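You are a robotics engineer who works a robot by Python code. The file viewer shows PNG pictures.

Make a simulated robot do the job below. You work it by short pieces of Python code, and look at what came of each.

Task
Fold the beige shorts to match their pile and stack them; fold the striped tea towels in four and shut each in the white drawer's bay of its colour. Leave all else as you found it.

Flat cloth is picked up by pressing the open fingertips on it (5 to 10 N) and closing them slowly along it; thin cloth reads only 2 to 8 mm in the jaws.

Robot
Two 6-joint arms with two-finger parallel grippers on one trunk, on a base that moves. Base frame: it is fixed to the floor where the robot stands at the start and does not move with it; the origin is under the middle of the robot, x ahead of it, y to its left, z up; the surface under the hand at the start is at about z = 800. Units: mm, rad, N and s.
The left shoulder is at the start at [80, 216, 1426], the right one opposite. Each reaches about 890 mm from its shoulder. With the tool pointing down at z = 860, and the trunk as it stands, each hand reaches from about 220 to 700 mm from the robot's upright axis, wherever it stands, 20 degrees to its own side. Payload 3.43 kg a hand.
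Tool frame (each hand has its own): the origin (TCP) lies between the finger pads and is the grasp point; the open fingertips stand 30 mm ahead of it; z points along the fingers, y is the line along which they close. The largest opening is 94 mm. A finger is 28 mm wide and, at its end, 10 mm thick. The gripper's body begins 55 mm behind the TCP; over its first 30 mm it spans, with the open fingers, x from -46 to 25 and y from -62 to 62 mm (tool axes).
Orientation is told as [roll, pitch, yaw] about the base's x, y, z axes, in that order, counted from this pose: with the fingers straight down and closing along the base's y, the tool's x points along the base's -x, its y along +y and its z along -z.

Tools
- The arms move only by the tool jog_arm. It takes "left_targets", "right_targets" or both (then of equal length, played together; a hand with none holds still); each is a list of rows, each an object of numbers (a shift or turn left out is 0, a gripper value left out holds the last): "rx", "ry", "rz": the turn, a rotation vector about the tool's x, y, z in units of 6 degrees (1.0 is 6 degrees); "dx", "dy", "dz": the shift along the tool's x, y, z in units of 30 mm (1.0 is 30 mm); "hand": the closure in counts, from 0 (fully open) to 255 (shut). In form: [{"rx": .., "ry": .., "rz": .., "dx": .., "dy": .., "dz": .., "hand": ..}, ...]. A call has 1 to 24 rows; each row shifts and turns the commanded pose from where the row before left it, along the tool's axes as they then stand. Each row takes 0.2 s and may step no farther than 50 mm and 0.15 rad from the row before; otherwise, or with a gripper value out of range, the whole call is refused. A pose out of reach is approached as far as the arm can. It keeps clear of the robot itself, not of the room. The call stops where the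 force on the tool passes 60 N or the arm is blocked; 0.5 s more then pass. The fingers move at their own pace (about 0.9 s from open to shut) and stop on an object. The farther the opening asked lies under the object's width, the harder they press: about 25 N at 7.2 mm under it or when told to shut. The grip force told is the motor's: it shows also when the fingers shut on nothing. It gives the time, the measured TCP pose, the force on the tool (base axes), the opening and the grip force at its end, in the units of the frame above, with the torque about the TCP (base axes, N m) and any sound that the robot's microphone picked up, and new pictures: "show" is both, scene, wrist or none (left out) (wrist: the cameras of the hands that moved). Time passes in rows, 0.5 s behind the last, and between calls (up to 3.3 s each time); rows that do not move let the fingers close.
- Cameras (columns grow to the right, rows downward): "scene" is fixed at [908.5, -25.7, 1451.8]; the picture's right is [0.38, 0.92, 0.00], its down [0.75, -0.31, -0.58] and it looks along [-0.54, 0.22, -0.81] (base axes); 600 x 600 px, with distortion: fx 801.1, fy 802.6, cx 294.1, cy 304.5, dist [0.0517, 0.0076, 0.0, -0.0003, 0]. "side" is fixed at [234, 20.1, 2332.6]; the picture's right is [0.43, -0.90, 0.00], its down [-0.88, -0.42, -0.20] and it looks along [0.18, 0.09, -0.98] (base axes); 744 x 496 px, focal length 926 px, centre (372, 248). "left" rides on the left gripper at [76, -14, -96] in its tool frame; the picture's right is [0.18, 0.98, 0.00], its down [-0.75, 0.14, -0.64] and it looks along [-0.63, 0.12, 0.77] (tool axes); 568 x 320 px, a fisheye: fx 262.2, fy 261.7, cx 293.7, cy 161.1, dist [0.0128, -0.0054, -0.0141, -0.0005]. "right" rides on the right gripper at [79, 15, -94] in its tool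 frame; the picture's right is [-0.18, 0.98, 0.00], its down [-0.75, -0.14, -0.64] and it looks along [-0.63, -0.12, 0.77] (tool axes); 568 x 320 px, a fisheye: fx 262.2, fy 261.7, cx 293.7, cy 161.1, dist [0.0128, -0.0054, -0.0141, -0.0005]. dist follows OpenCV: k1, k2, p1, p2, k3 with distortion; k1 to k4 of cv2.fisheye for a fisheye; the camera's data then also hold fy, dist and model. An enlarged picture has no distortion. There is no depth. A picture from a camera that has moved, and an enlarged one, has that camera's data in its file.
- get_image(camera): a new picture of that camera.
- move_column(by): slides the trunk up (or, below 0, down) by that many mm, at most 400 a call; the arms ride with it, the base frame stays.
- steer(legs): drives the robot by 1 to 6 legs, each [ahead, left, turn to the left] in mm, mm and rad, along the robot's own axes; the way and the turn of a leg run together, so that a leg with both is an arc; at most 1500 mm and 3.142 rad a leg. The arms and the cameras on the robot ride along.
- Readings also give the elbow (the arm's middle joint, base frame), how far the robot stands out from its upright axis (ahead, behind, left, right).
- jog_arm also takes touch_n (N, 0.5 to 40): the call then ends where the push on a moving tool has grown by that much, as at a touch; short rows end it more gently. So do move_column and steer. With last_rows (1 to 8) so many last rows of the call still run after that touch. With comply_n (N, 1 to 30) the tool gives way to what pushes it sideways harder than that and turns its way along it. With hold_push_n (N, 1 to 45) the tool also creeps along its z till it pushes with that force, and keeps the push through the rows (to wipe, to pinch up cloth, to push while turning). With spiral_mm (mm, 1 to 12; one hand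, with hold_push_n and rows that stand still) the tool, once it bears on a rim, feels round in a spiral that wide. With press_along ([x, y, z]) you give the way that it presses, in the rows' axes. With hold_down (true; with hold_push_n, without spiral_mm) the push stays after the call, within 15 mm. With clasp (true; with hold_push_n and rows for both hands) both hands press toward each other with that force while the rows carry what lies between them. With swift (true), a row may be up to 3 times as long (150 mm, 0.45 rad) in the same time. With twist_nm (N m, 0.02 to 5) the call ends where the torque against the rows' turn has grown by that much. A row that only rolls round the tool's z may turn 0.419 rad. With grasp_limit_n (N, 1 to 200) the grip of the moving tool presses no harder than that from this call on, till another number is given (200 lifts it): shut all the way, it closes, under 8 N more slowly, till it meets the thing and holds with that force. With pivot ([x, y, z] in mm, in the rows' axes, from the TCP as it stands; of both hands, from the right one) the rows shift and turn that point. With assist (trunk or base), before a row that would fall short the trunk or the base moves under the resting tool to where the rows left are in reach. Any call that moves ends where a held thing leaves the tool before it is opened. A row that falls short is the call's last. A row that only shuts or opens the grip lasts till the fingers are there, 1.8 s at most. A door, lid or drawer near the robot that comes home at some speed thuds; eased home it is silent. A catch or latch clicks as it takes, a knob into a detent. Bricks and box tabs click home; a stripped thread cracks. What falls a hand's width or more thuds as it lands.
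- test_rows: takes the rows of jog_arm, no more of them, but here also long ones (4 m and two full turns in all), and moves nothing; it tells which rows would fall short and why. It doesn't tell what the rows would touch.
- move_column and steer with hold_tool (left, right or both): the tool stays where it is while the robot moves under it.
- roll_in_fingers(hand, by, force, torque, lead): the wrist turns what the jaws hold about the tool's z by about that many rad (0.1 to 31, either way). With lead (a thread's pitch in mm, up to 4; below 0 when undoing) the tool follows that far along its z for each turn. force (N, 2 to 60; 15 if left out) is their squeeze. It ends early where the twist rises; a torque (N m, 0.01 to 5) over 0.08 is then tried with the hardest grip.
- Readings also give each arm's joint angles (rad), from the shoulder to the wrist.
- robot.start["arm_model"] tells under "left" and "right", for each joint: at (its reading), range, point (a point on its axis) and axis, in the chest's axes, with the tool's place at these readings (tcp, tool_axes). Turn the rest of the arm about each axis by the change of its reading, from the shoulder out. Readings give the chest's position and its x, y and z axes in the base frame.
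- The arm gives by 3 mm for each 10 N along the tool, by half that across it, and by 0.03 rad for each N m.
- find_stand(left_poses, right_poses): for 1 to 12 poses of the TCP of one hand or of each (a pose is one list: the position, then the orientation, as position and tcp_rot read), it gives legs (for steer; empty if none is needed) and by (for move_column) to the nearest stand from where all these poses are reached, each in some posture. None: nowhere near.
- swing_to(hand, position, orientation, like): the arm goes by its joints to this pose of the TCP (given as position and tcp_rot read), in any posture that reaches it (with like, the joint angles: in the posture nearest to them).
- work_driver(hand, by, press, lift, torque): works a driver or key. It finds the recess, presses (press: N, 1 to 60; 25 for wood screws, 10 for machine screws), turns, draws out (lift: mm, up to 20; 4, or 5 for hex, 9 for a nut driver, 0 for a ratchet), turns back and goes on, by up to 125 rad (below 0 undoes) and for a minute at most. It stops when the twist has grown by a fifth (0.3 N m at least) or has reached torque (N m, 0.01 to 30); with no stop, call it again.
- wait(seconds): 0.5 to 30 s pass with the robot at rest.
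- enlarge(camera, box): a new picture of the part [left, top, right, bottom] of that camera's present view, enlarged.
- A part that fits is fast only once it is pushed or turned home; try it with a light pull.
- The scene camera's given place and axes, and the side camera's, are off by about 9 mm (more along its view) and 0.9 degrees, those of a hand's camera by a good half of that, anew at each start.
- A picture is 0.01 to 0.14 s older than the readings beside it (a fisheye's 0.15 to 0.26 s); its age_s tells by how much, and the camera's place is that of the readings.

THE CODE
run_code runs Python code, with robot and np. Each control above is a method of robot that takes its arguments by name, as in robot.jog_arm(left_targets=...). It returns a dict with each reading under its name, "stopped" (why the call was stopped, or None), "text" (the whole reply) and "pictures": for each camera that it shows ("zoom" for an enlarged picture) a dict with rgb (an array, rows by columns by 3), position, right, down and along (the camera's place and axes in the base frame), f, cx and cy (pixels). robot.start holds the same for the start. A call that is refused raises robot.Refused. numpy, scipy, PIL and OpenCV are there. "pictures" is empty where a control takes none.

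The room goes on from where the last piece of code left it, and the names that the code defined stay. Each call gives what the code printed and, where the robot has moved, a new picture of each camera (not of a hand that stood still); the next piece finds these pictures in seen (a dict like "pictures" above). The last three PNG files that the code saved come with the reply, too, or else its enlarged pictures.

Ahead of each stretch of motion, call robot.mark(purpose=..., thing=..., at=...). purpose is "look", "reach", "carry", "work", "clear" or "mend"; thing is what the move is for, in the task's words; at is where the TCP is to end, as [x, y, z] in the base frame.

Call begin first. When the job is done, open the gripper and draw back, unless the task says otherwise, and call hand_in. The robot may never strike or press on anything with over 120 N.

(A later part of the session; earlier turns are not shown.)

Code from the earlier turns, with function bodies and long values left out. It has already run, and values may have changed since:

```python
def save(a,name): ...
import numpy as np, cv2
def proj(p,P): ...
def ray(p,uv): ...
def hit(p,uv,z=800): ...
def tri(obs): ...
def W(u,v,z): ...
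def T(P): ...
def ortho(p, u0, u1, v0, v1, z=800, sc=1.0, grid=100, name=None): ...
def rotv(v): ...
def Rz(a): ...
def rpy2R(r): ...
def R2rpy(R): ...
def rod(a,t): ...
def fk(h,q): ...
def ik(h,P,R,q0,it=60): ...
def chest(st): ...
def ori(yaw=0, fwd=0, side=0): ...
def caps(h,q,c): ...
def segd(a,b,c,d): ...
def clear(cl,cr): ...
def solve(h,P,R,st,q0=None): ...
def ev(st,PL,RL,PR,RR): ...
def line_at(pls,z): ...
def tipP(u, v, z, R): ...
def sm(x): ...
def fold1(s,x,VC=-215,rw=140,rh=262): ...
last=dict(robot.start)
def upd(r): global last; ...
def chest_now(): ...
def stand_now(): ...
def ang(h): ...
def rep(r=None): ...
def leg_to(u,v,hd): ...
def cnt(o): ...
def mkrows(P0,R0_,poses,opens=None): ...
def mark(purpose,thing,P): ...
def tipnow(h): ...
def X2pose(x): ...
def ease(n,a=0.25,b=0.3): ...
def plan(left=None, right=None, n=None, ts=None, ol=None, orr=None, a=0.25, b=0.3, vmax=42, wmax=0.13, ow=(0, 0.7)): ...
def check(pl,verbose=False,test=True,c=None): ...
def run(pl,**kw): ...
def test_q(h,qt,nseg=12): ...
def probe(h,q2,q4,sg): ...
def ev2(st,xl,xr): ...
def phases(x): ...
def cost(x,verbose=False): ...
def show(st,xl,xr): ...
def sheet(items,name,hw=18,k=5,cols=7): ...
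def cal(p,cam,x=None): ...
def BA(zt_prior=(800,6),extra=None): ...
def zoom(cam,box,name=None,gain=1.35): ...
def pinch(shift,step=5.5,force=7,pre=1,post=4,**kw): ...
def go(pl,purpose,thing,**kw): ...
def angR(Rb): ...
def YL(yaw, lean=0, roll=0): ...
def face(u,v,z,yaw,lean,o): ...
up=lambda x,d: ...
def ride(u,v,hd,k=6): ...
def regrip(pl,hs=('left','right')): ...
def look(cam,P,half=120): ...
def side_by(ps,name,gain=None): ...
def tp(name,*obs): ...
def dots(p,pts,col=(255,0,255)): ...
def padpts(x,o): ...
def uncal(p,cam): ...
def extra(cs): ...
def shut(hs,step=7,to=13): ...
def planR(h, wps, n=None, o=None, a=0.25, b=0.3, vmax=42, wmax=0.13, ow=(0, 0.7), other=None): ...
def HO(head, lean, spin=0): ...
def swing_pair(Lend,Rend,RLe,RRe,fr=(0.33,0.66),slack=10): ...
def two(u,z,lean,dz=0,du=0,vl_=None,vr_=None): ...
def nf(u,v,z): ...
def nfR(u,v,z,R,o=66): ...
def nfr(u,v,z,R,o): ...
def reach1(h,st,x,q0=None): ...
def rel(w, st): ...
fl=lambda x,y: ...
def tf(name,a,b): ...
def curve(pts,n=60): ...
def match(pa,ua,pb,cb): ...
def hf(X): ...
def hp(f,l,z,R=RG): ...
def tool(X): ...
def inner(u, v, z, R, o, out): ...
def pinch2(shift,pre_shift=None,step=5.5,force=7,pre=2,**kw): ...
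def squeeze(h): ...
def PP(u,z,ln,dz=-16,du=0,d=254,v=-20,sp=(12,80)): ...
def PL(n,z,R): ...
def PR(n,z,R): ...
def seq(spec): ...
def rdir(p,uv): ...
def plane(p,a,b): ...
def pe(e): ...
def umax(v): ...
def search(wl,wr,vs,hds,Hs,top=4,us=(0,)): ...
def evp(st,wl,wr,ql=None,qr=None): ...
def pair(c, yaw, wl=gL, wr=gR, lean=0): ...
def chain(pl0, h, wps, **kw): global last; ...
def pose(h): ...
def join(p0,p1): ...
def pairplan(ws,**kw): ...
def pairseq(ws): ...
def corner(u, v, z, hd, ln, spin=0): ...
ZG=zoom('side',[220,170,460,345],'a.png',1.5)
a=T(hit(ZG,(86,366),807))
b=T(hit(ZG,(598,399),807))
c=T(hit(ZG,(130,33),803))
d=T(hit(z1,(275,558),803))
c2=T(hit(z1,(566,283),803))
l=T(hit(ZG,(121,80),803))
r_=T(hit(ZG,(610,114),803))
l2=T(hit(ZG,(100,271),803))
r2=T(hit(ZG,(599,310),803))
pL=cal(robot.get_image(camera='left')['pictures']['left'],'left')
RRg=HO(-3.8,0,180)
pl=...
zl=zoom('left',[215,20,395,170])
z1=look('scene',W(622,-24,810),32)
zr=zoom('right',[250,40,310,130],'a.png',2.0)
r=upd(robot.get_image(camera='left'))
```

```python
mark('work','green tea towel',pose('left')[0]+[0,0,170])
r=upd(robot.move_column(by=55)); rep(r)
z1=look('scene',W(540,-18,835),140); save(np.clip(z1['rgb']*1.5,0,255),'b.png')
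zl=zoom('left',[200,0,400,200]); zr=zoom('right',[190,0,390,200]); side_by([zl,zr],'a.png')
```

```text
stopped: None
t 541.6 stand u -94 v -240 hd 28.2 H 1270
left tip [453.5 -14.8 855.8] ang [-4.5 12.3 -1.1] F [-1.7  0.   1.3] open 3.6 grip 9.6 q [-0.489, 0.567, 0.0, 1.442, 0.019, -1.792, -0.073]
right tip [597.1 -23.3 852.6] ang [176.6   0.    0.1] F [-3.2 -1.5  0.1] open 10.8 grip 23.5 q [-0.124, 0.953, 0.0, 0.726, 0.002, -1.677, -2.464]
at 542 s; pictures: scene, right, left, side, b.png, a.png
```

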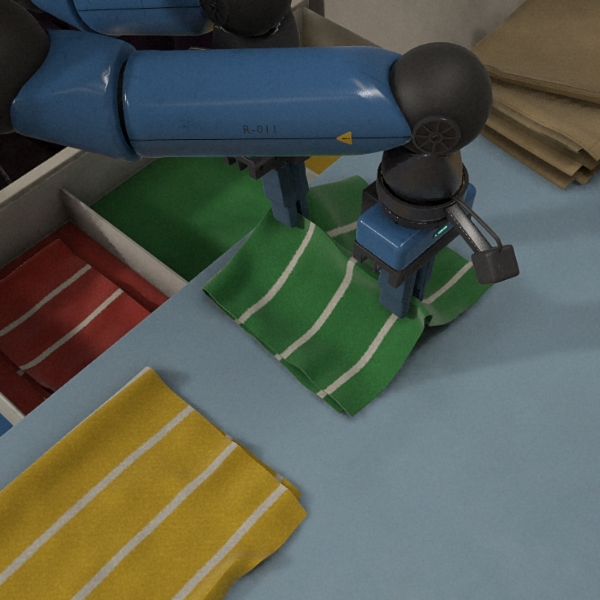

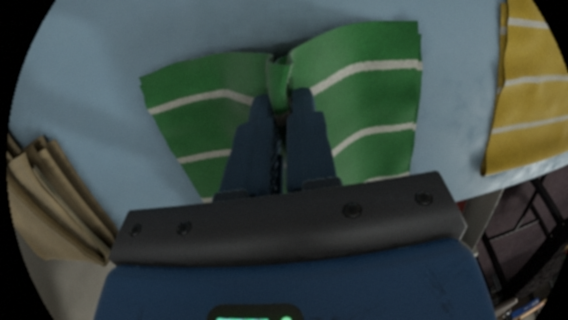

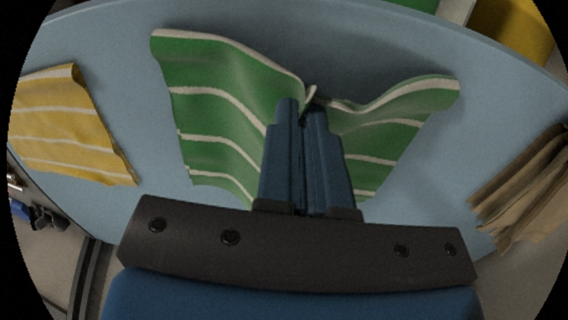

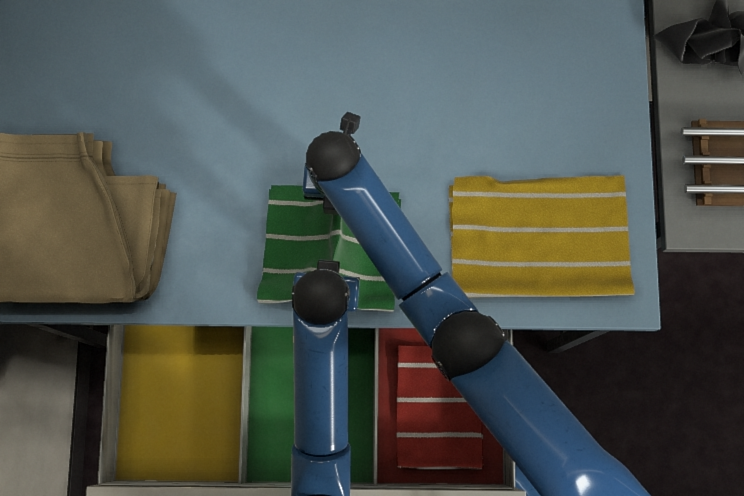

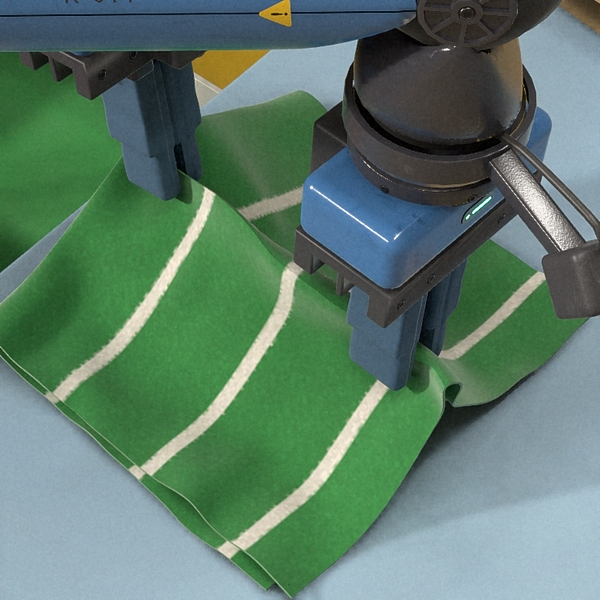

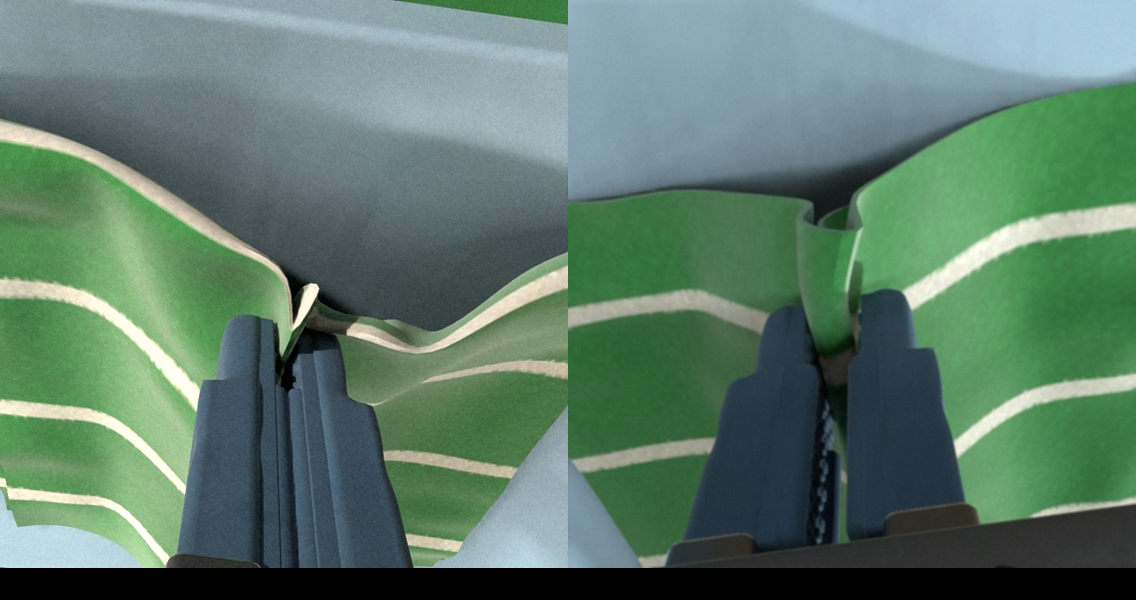

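```python
r=upd(robot.move_column(by=108)); rep(r)
z1=look('scene',W(525,-18,890),160); save(np.clip(z1['rgb']*1.5,0,255),'b.png')
zl=zoom('left',[200,0,400,200]); zr=zoom('right',[190,0,390,200]); side_by([zl,zr],'a.png')
```

```text
stopped: None
t 543.5 stand u -94 v -240 hd 28.2 H 1378
left tip [453.9 -14.4 962.9] ang [-4.5 12.4 -1.1] F [-0.4  0.4  0.2] open 3.6 grip 9.6 q [-0.489, 0.567, 0.0, 1.44, 0.019, -1.791, -0.075]
right tip [597.4 -22.7 960.5] ang [176.6   0.    0.1] F [-1.5 -1.1 -0.6] open 10.8 grip 23.5 q [-0.124, 0.955, 0.0, 0.723, 0.002, -1.677, -2.463]
at 544 s; pictures: scene, right, left, side, b.png, a.png
```

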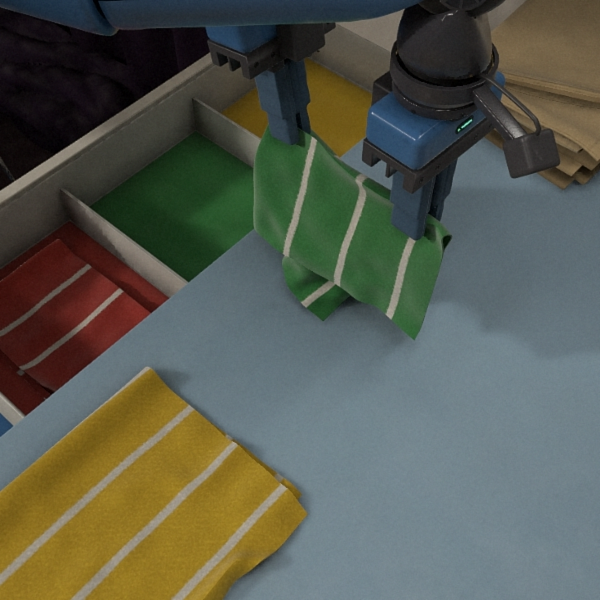

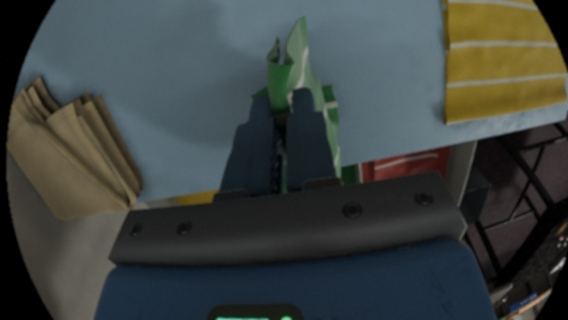

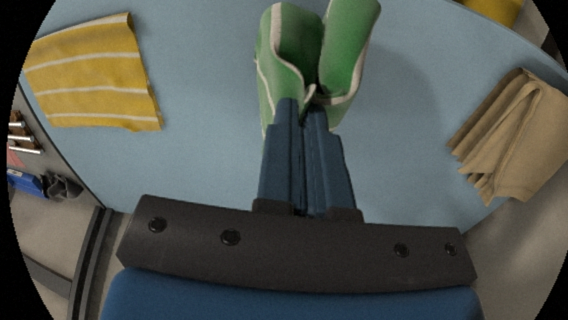

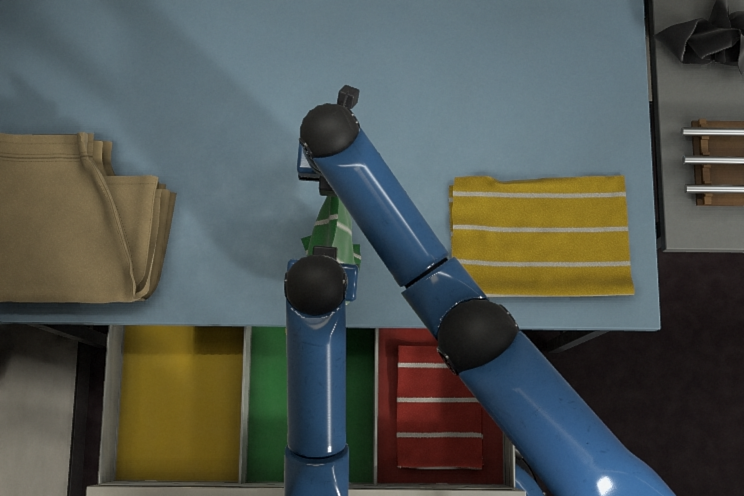

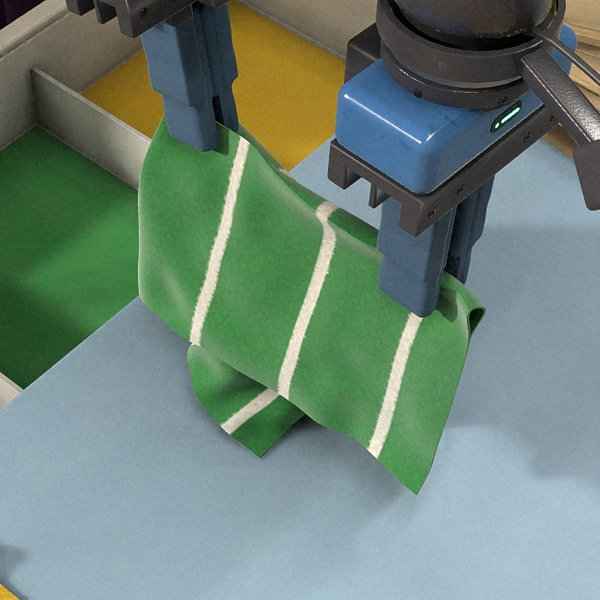

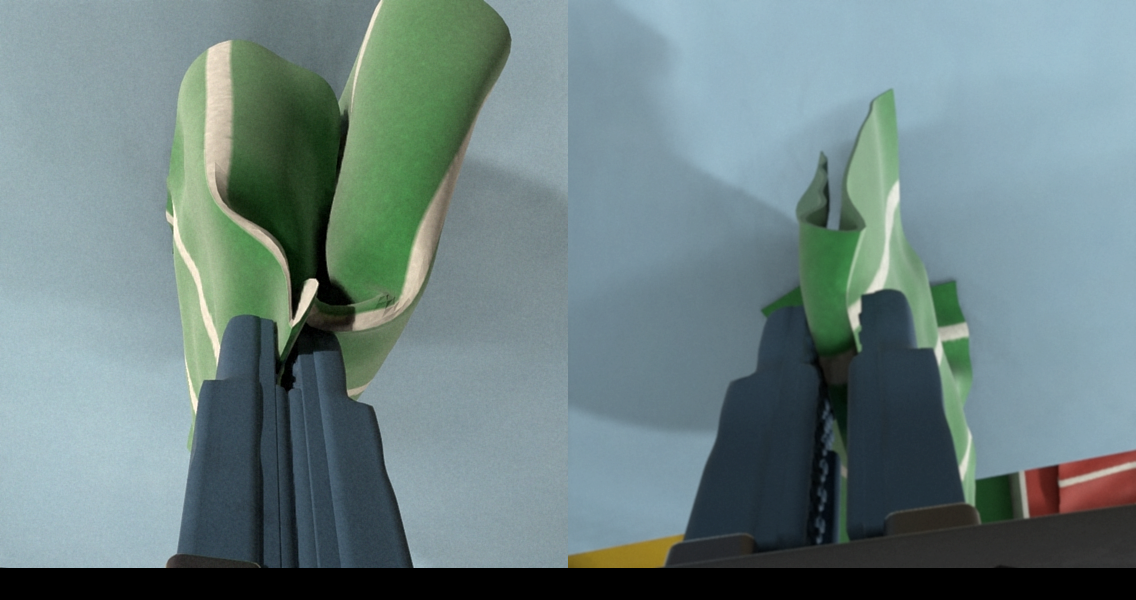

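```python
mark('mend','green tea towel',pose('left')[0]+[0,0,120])
r=upd(robot.move_column(by=120)); rep(r)
z1=look('scene',W(490,-18,950),190); save(np.clip(z1['rgb']*1.5,0,255),'b.png')
zl=zoom('left',[200,0,420,220]); zr=zoom('right',[190,0,390,200]); side_by([zl,zr],'a.png')
```

```text
stopped: None
t 546.3 stand u -95 v -240 hd 28.2 H 1498
left tip [ 453.2  -15.  1083.5] ang [-4.5 12.3 -1.1] F [1.3 0.6 0.1] open 3.6 grip 9.6 q [-0.49, 0.567, 0.0, 1.443, 0.019, -1.792, -0.073]
right tip [ 597.   -22.9 1080.9] ang [176.6   0.    0.1] F [-1.4 -0.7 -1.1] open 10.8 grip 23.1 q [-0.126, 0.955, 0.0, 0.726, 0.002, -1.677, -2.463]
at 547 s; pictures: scene, right, left, side, b.png, a.png
```

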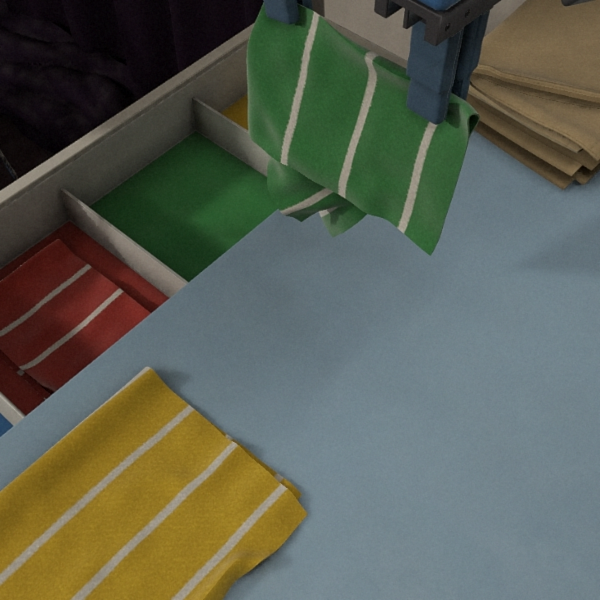

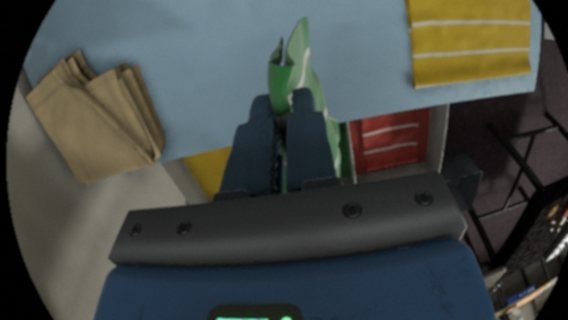

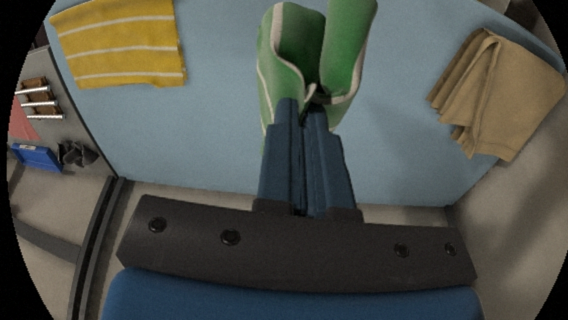

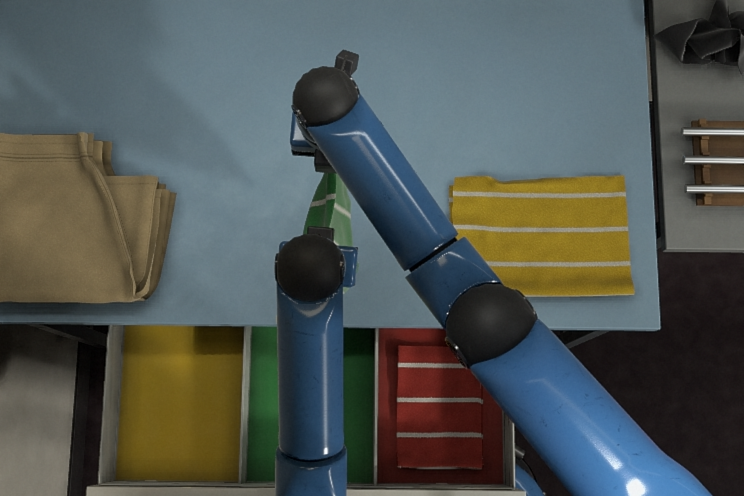

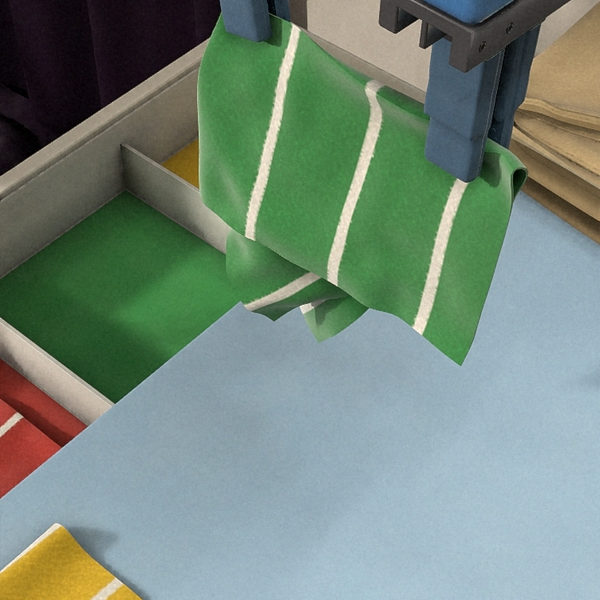

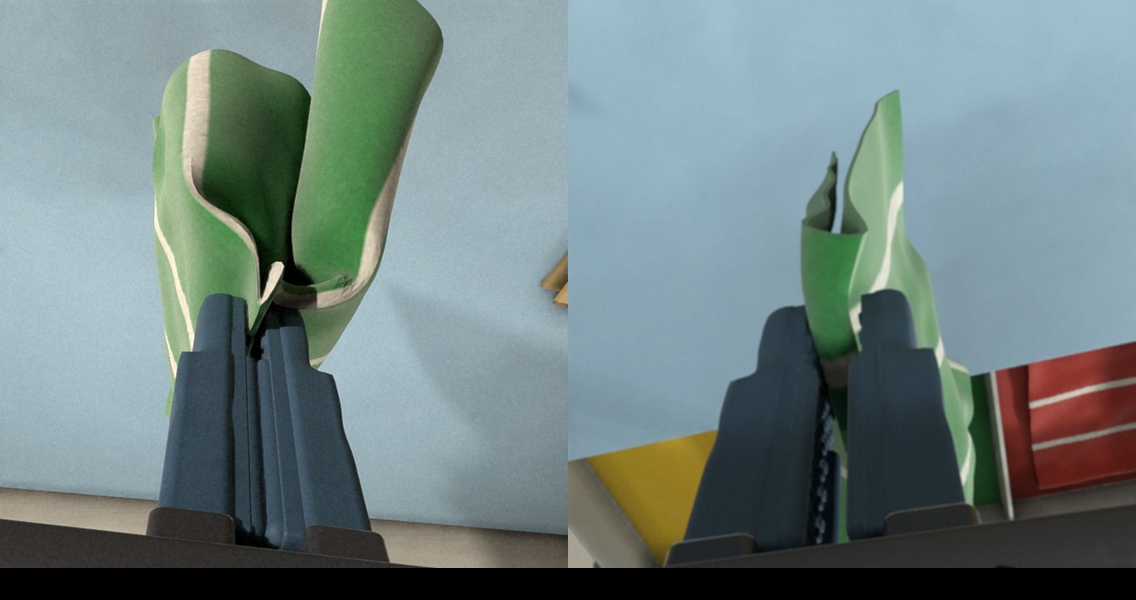

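```python
t0=tipnow('right'); R0r=pose('right')[1]
pl0=seq({'right':[(t0[0],t0[1],t0[2],R0r,30),(t0[0],t0[1],t0[2]+2,R0r,None)]})
pl1=chain(pl0,'right',[(598,-35,1105,ori(172,5,2)),(580,-110,1100,ori(150,14,6)),(500,-175,1050,ori(112,25,8)),(430,-175,1005,ori(80,35,8))],o=44,ow=(0.2,0.8),a=0.25)
for r_ in pl1['rows']['right']:
    if 'hand' in r_: r_['hand']=min(r_['hand'],174)
pl=join(pl0,pl1)
r=go(pl,'mend','green tea towel')
z1=look('scene',W(440,-18,950),170); save(np.clip(z1['rgb']*1.5,0,255),'b.png')
zl=zoom('left',[200,0,420,220]); pr_=cal(robot.get_image(camera='right')['pictures']['right'],'right'); side_by([zl,pr_],'a.png')
```

```text
rows 21 step 25 turn 0.13 clear 36
  right {'err': 0.03, 'marg': 0.2, 'elbow': 0.72, 'wrist': 1.33, 'wallv': 552.67, 'wallu': 303.01, 'lowarm': 1035.77, 'dq': 0.16} [-0.23, -0.17, 0.0, 2.05, -0.31, -1.33, -0.64]
stopped: None
t 551.6 stand u -95 v -240 hd 28.2 H 1498
left tip [ 452.7  -14.3 1084.2] ang [-4.5 12.4 -1.1] F [-0.8  1.1  0.6] open 3.4 grip 9.6 q [-0.489, 0.567, 0.0, 1.443, 0.019, -1.794, -0.075]
right tip [ 430.1 -174.8 1005.9] ang [79.8 35.1  8.1] F [-1.9 -2.7  0.1] open 43.7 grip 0.0 q [-0.227, -0.169, 0.0, 2.051, -0.305, -1.332, -0.641]
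at 552 s; pictures: scene, right, side, b.png, a.png
```

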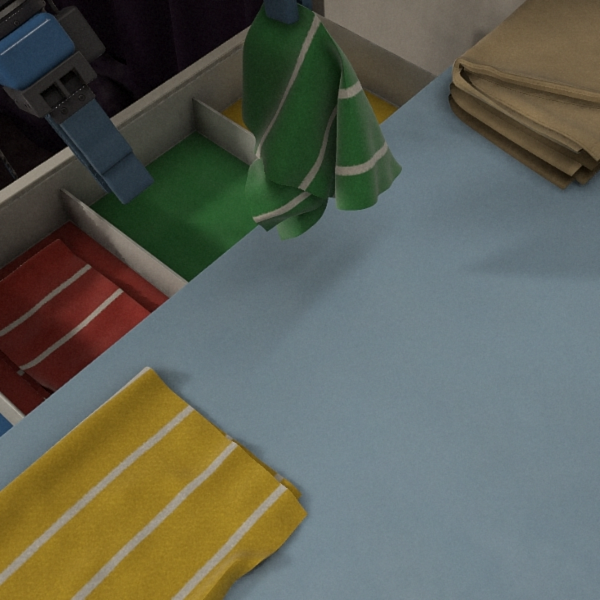

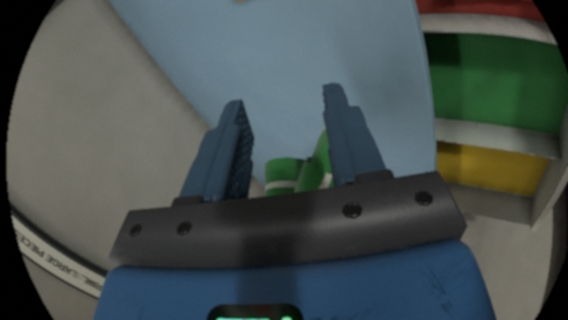

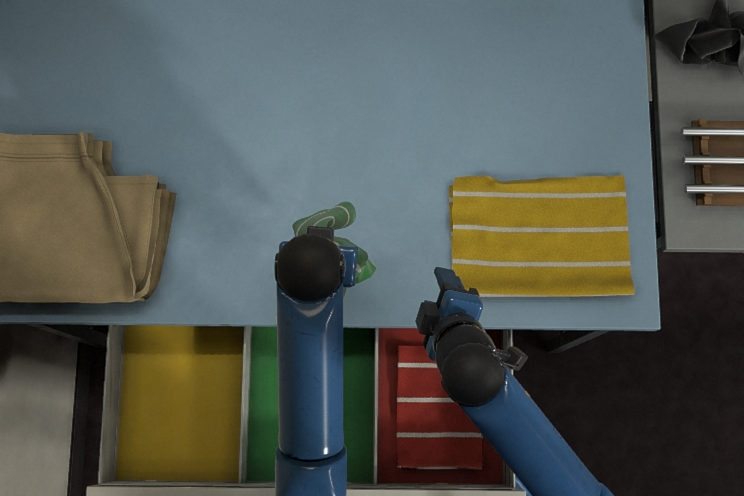

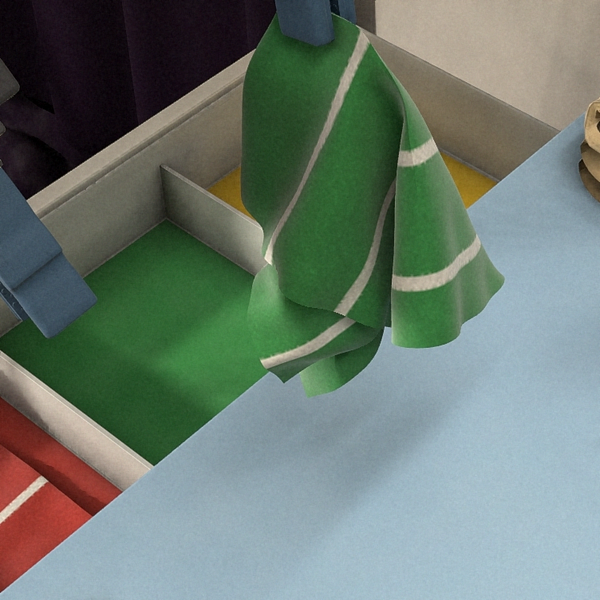

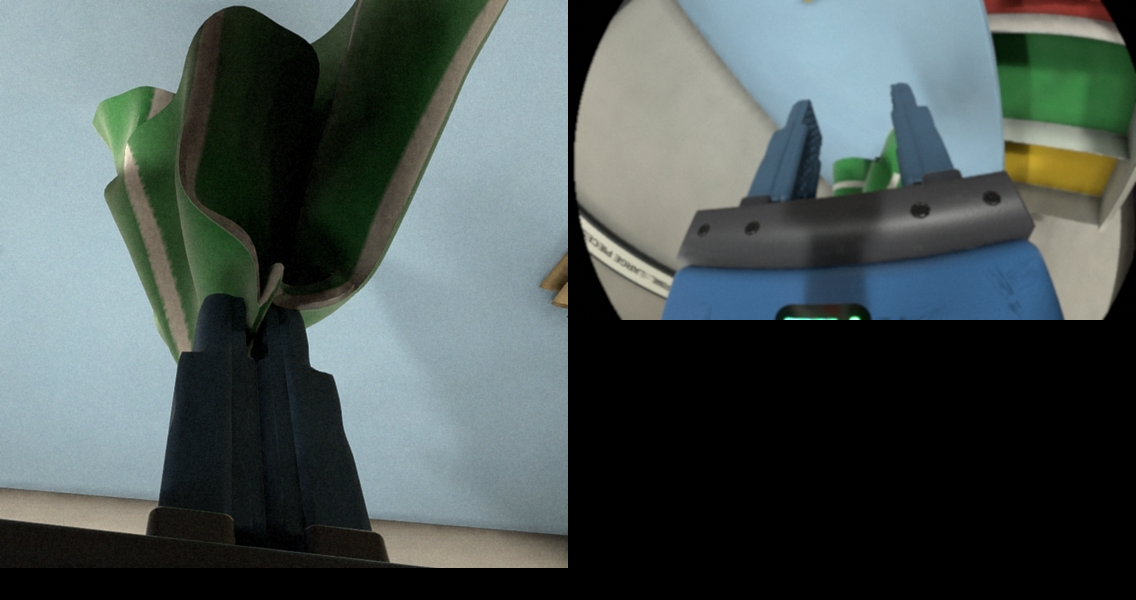

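```python
pl_=cal(robot.get_image(camera='left')['pictures']['left'],'left'); save(np.clip(pl_['rgb']*2.0,0,255),'c.png')
zl=zoom('left',[230,-20,400,130]); save(np.clip(zl['rgb'].astype(float)*2.6,0,255),'a.png')
z1=zoom('scene',[215,50,335,250]); save(np.clip(z1['rgb']*2.0,0,255),'b.png'); print(z1['rgb'].shape)
```

```text
Traceback (most recent call last):
  File "code242", line 2, in <module>
    zl=zoom('left',[230,-20,400,130]); save(np.clip(zl['rgb'].astype(float)*2.6,0,255),'a.png')
  File "code24", line 3, in zoom
    p=cal(robot.enlarge(camera=cam,box=[int(b) for b in box])['pictures']['zoom'],cam)
          ~~~~~~~~~~~~~^^^^^^^^^^^^^^^^^^^^^^^^^^^^^^^^^^^^^^
Refused: -20 is not a number from 0 to 320
at 552 s; pictures: c.png
```

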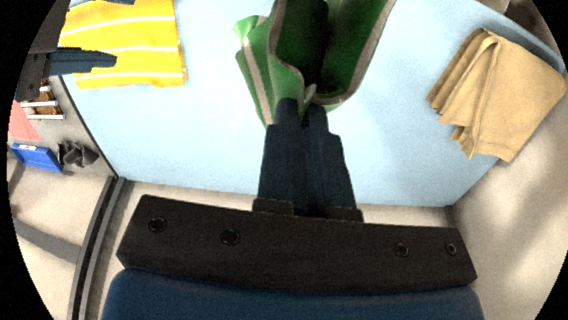

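```python
zl=zoom('left',[225,0,405,130]); save(np.clip(zl['rgb'].astype(float)*2.8,0,255),'a.png')
z1=zoom('scene',[215,80,345,245]); save(np.clip(z1['rgb']*2.0,0,255),'b.png'); print(z1['rgb'].shape)
z2=zoom('side',[265,190,395,330]); save(np.clip(z2['rgb']*1.8,0,255),'c.png')
```

```text
(600, 600, 3)
at 552 s; pictures: a.png, b.png, c.png
```

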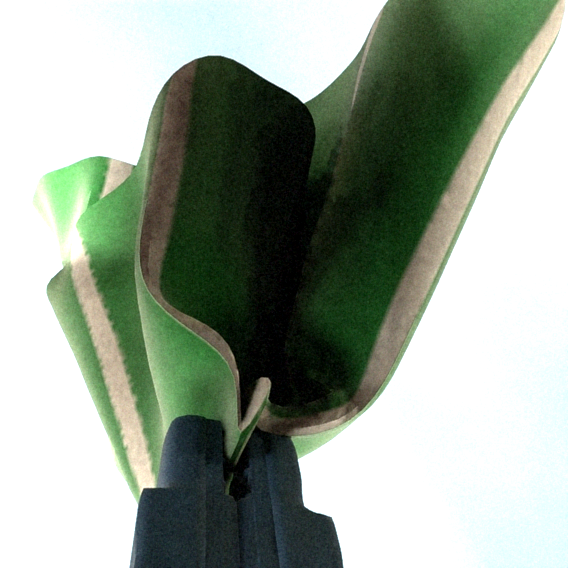

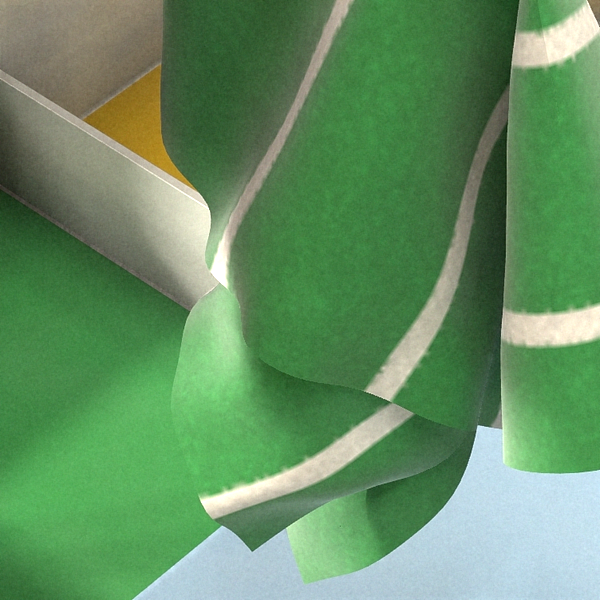

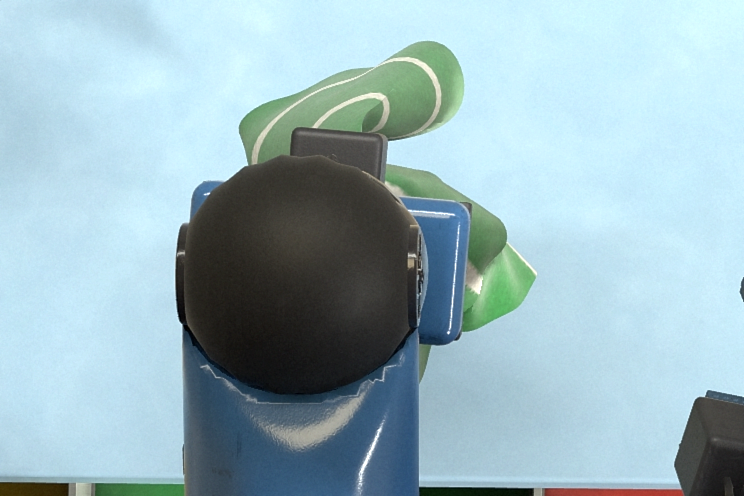

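```python
tp('A stripe1 right edge',(zl,(74,250)),(z1,(220,280)))
tp('A edge kink',(zl,(82,215)),(z1,(210,215)))
tp('lobe (silhouette)',(zl,(160,95)),(z1,(163,150)))
tp('B stripe end?',(zl,(35,198)),(z1,(203,505)))
for z in (945,955,965,975):
    print(z,'stripe end',T(hit(zl,(184,66),z)),'lobe front',T(hit(zl,(215,56),z)),'inner',T(hit(zl,(308,110),z)),'left leg',T(hit(zl,(555,10),z)))
print('apex',T(hit(zl,(262,380),1090)),'kink',T(hit(zl,(150,285),1045)))
```

```text
A stripe1 right edge [461.8 -64.  976.9] [1.2, 1.2]
A edge kink [449.3 -57.6 983.9] [1.6, 1.6]
lobe (silhouette) [418.7 -38.8 973.5] [0.7, 0.7]
B stripe end? [471.9 -86.2 924.8] [0.3, 0.3]
945 stripe end [419.8 -33.5 945. ] lobe front [416.4 -24.7 945. ] inner [426.6   5.2 945. ] left leg [395.5  67.5 945. ]
955 stripe end [417.1 -33.1 955. ] lobe front [413.8 -24.6 955. ] inner [423.6   4.  955. ] left leg [393.8  63.8 955. ]
965 stripe end [414.3 -32.6 965. ] lobe front [411.2 -24.5 965. ] inner [420.6   2.9 965. ] left leg [392.   60.1 965. ]
975 stripe end [411.6 -32.2 975. ] lobe front [408.6 -24.4 975. ] inner [417.5   1.8 975. ] left leg [390.3  56.5 975. ]
apex [ 422.6  -10.6 1090. ] kink [ 433.1  -33.7 1045. ]
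at 552 s; pictures: none, as the robot has not moved
```

```python
RG=HO(10,84,0)
pl=planR('right',[(385,-150,1003,ori(55,52,9)),(360,-85,1001,HO(12,72,20)),(378,-43,1000,RG)],o=82,ow=(0.1,0.7))
print([T(P+30*R[:,2]).round(0).tolist() for P,R in pl['poses']['right']])
check(pl,verbose=True)
```

```text
[[428.0, -174.0, 1006.0], [422.0, -171.0, 1005.0], [413.0, -166.0, 1005.0], [403.0, -161.0, 1004.0], [393.0, -155.0, 1003.0], [383.0, -148.0, 1003.0], [372.0, -135.0, 1002.0], [364.0, -117.0, 1002.0], [359.0, -99.0, 1001.0], [360.0, -84.0, 1001.0], [365.0, -73.0, 1001.0], [370.0, -61.0, 1000.0], [374.0, -52.0, 1000.0], [377.0, -45.0, 1000.0], [378.0, -43.0, 1000.0]]
0 86 {'right': [-0.24, -0.18, 0.0, 2.05, -0.32, -1.32, -0.6]}
1 89 {'right': [-0.28, -0.2, 0.0, 2.06, -0.37, -1.28, -0.49]}
2 95 {'right': [-0.34, -0.23, 0.0, 2.05, -0.46, -1.24, -0.31]}
3 92 {'right': [-0.43, -0.26, 0.0, 2.04, -0.57, -1.21, -0.1]}
4 86 {'right': [-0.51, -0.28, 0.0, 2.01, -0.68, -1.19, 0.12]}
5 86 {'right': [-0.59, -0.29, 0.0, 1.99, -0.8, -1.17, 0.34]}
6 86 {'right': [-0.67, -0.3, 0.0, 1.94, -0.91, -1.16, 0.56]}
7 86 {'right': [-0.75, -0.28, 0.0, 1.87, -1.04, -1.14, 0.77]}
8 88 {'right': [-0.81, -0.25, 0.0, 1.79, -1.16, -1.13, 0.98]}
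9 93 {'right': [-0.84, -0.22, 0.0, 1.71, -1.27, -1.12, 1.17]}
10 94 {'right': [-0.85, -0.18, 0.0, 1.62, -1.36, -1.11, 1.36]}
11 87 {'right': [-0.85, -0.14, 0.0, 1.54, -1.44, -1.12, 1.52]}
12 82 {'right': [-0.85, -0.1, 0.0, 1.46, -1.5, -1.14, 1.66]}
13 79 {'right': [-0.85, -0.07, 0.0, 1.41, -1.54, -1.15, 1.75]}
14 78 {'right': [-0.85, -0.06, 0.0, 1.39, -1.56, -1.16, 1.78]}
rows 15 step 20 turn 0.12 clear 78
  right {'err': 0.03, 'marg': 0.51, 'elbow': 1.39, 'wrist': 1.11, 'wallv': 592.04, 'wallu': 557.9, 'lowarm': 907.81, 'dq': 0.22} [-0.85, -0.06, 0.0, 1.39, -1.56, -1.16, 1.78]
  test: every row is in reach
at 552 s; pictures: scene, side
```

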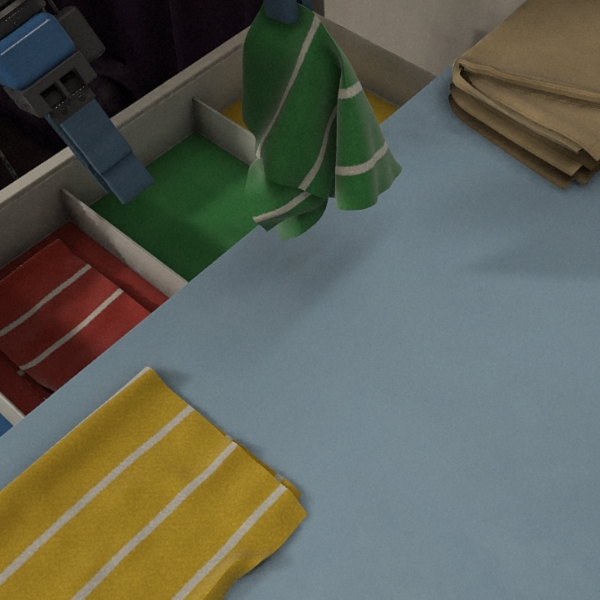

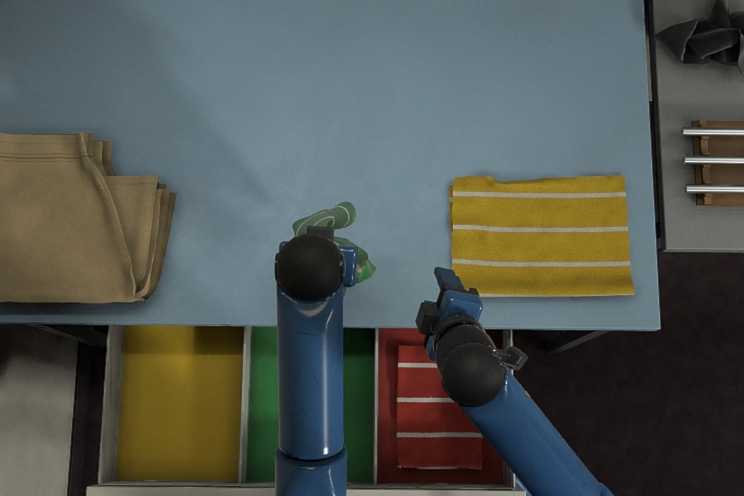

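```python
for r_ in pl['rows']['right']:
    if 'hand' in r_: r_['hand']=min(r_['hand'],137)
r=go(pl,'mend','green tea towel')
zl=zoom('left',[195,0,415,150]); zr=zoom('right',[170,0,410,220]); side_by([zl,zr],'a.png',gain=2.2)
z1=zoom('scene',[150,20,350,245]); save(np.clip(z1['rgb']*1.8,0,255),'b.png')
```

```text
rows 15 step 20 turn 0.12 clear 78
  right {'err': 0.03, 'marg': 0.51, 'elbow': 1.39, 'wrist': 1.11, 'wallv': 592.04, 'wallu': 557.9, 'lowarm': 907.81, 'dq': 0.22} [-0.85, -0.06, 0.0, 1.39, -1.56, -1.16, 1.78]
stopped: None
t 555.2 stand u -95 v -240 hd 28.2 H 1498
left tip [ 452.8  -14.1 1084.1] ang [-4.5 12.3 -1.1] F [-0.3  1.2  0.5] open 3.4 grip 10.2 q [-0.489, 0.567, 0.0, 1.443, 0.019, -1.794, -0.075]
right tip [377.5 -42.  998.9] ang [60.4 78.3 59.7] F [-6.1 -3.6 -0.6] open 82.8 grip 0.1 q [-0.855, -0.056, 0.0, 1.388, -1.562, -1.159, 1.784]
at 555 s; pictures: scene, right, side, a.png, b.png
```

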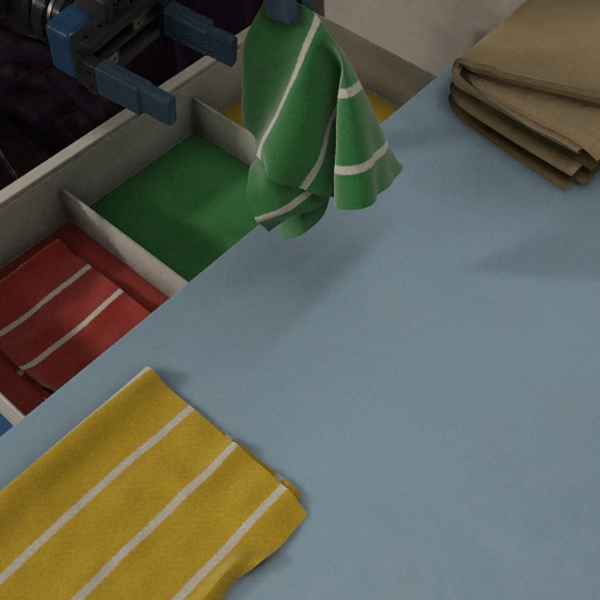

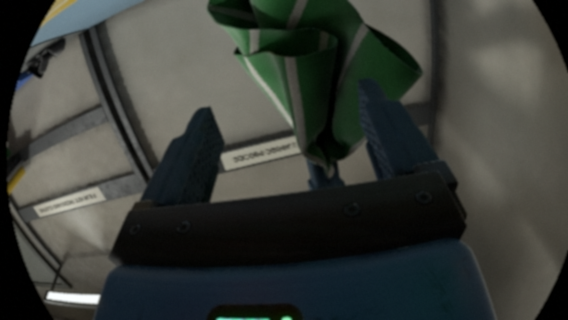

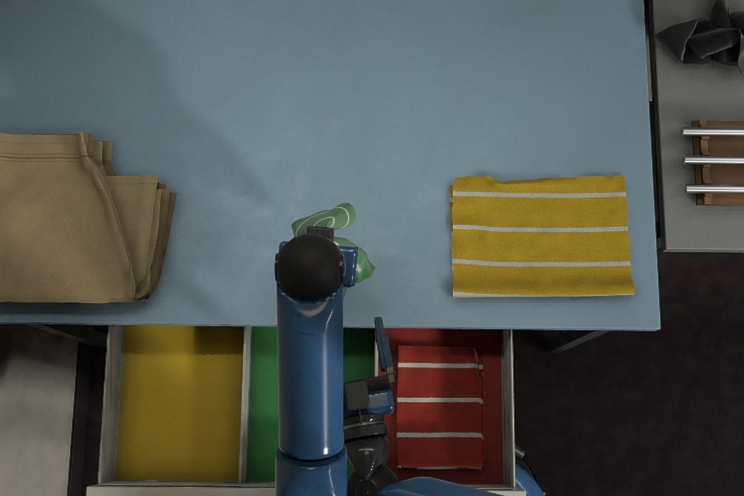

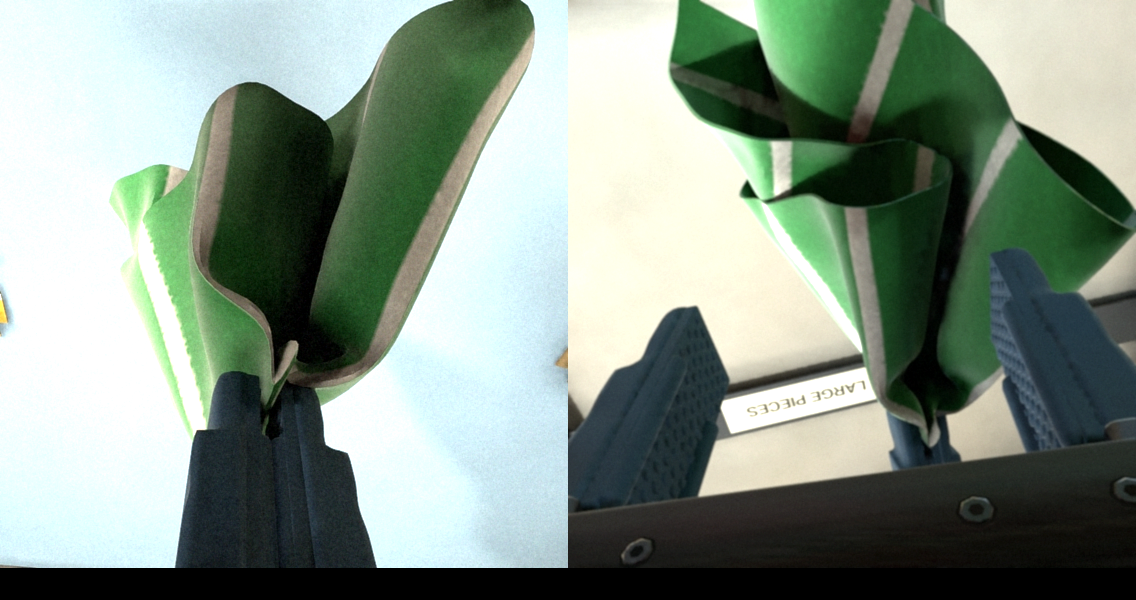

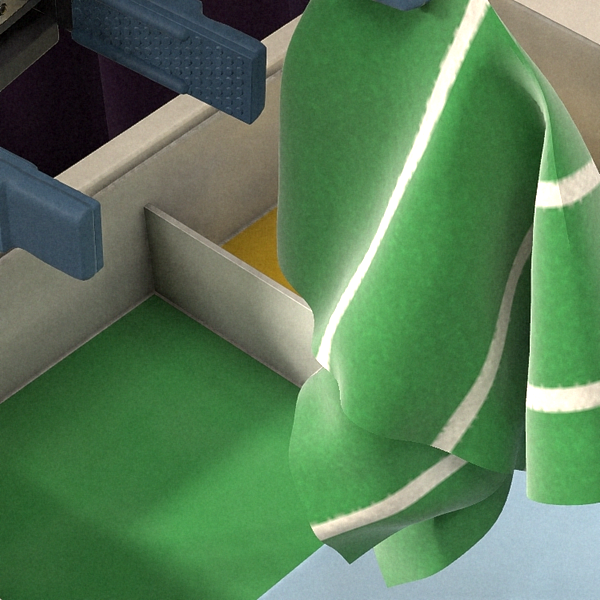

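```python
S_R=tp('stripe end R',(zl,(227,90)),(zr,(855-568,208)))
tp('inner corner',(zl,(326,122)),(zr,(949-568,176)))
tp('A kink',(zl,(145,215)),(zr,(800-568,194)))
tp('A stripe1',(zl,(135,255)),(zr,(757-568,197)))
S_L=tp('stripe end L',(zl,(529,42)),(zr,(1129-568,224)))
tp('B stripe2',(zl,(174,168)),(zr,(781-568,141)))
for z in (955,965,975): print(z,'B stripe1 R',T(hit(zr,(926-568,148),z)),'B stripe1 L',T(hit(zr,(1012-568,122),z)),'B rim mid',T(hit(zr,(850-568,141),z)))
tp('B stripe1 L',(zl,(379,62)),(zr,(1012-568,122)))
```

```text
stripe end R [411.5 -32.  974. ] [0.9, 0.9]
inner corner [417.1   1.7 971.8] [0.7, 0.7]
A kink [454.  -54.  973.9] [7.4, 7.4]
A stripe1 [471.6 -65.5 972.9] [1.1, 1.1]
stripe end L [386.8  49.7 991.9] [0.9, 0.9]
B stripe2 [444.8 -51.  953.2] [1.9, 1.9]
955 B stripe1 R [359.9 -19.4 955. ] B stripe1 L [370.6   4.7 955. ] B rim mid [412.9 -28.8 955. ]
965 B stripe1 R [440.6   1.7 965. ] B stripe1 L [458.6  42.2 965. ] B rim mid [529.6 -14.2 965. ]
975 B stripe1 R [521.3  22.8 975. ] B stripe1 L [546.6  79.7 975. ] B rim mid [646.4   0.4 975. ]
B stripe1 L [402.1  17.2 958.5] [0.9, 0.9]
at 555 s; pictures: none, as the robot has not moved
```

```python
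hd=25; e=np.array([np.cos(np.radians(hd)),np.sin(np.radians(hd))]); S0=np.array([418,-32.5])
RG=HO(hd,84,0)
pl=planR('right',[(*(S0-e*22),999,HO(22,84,0)),(*(S0+e*2),998,RG),(*(S0+e*31),996,RG)],n=11,o=44,ow=(0,0.4),a=0.2,b=0.4)
r=go(pl,'mend','green tea towel')
zl=zoom('left',[195,0,415,150]); zr=zoom('right',[190,20,390,200]); side_by([zl,zr],'a.png',gain=2.2)
z1=zoom('scene',[170,20,350,225]); save(np.clip(z1['rgb']*1.8,0,255),'b.png')
```

```text
rows 11 step 15 turn 0.04 clear 47
  right {'err': 0.04, 'marg': 0.87, 'elbow': 1.38, 'wrist': 0.62, 'wallv': 593.07, 'wallu': 544.42, 'lowarm': 903.81, 'dq': 0.08} [-0.56, -0.05, 0.0, 1.38, -1.74, -0.62, 1.85]
stopped: None
t 557.7 stand u -95 v -240 hd 28.2 H 1498
left tip [ 453.   -14.2 1084.1] ang [-4.5 12.4 -1.1] F [-0.5  1.2  0.6] open 3.4 grip 9.4 q [-0.489, 0.567, 0.0, 1.443, 0.019, -1.794, -0.075]
right tip [446.6 -20.2 996.2] ang [76.7 64.2 75.4] F [-6.2 -4.2 -0.7] open 43.9 grip 0.0 q [-0.555, -0.059, 0.0, 1.389, -1.726, -0.613, 1.838]
at 558 s; pictures: scene, right, side, a.png, b.png
```

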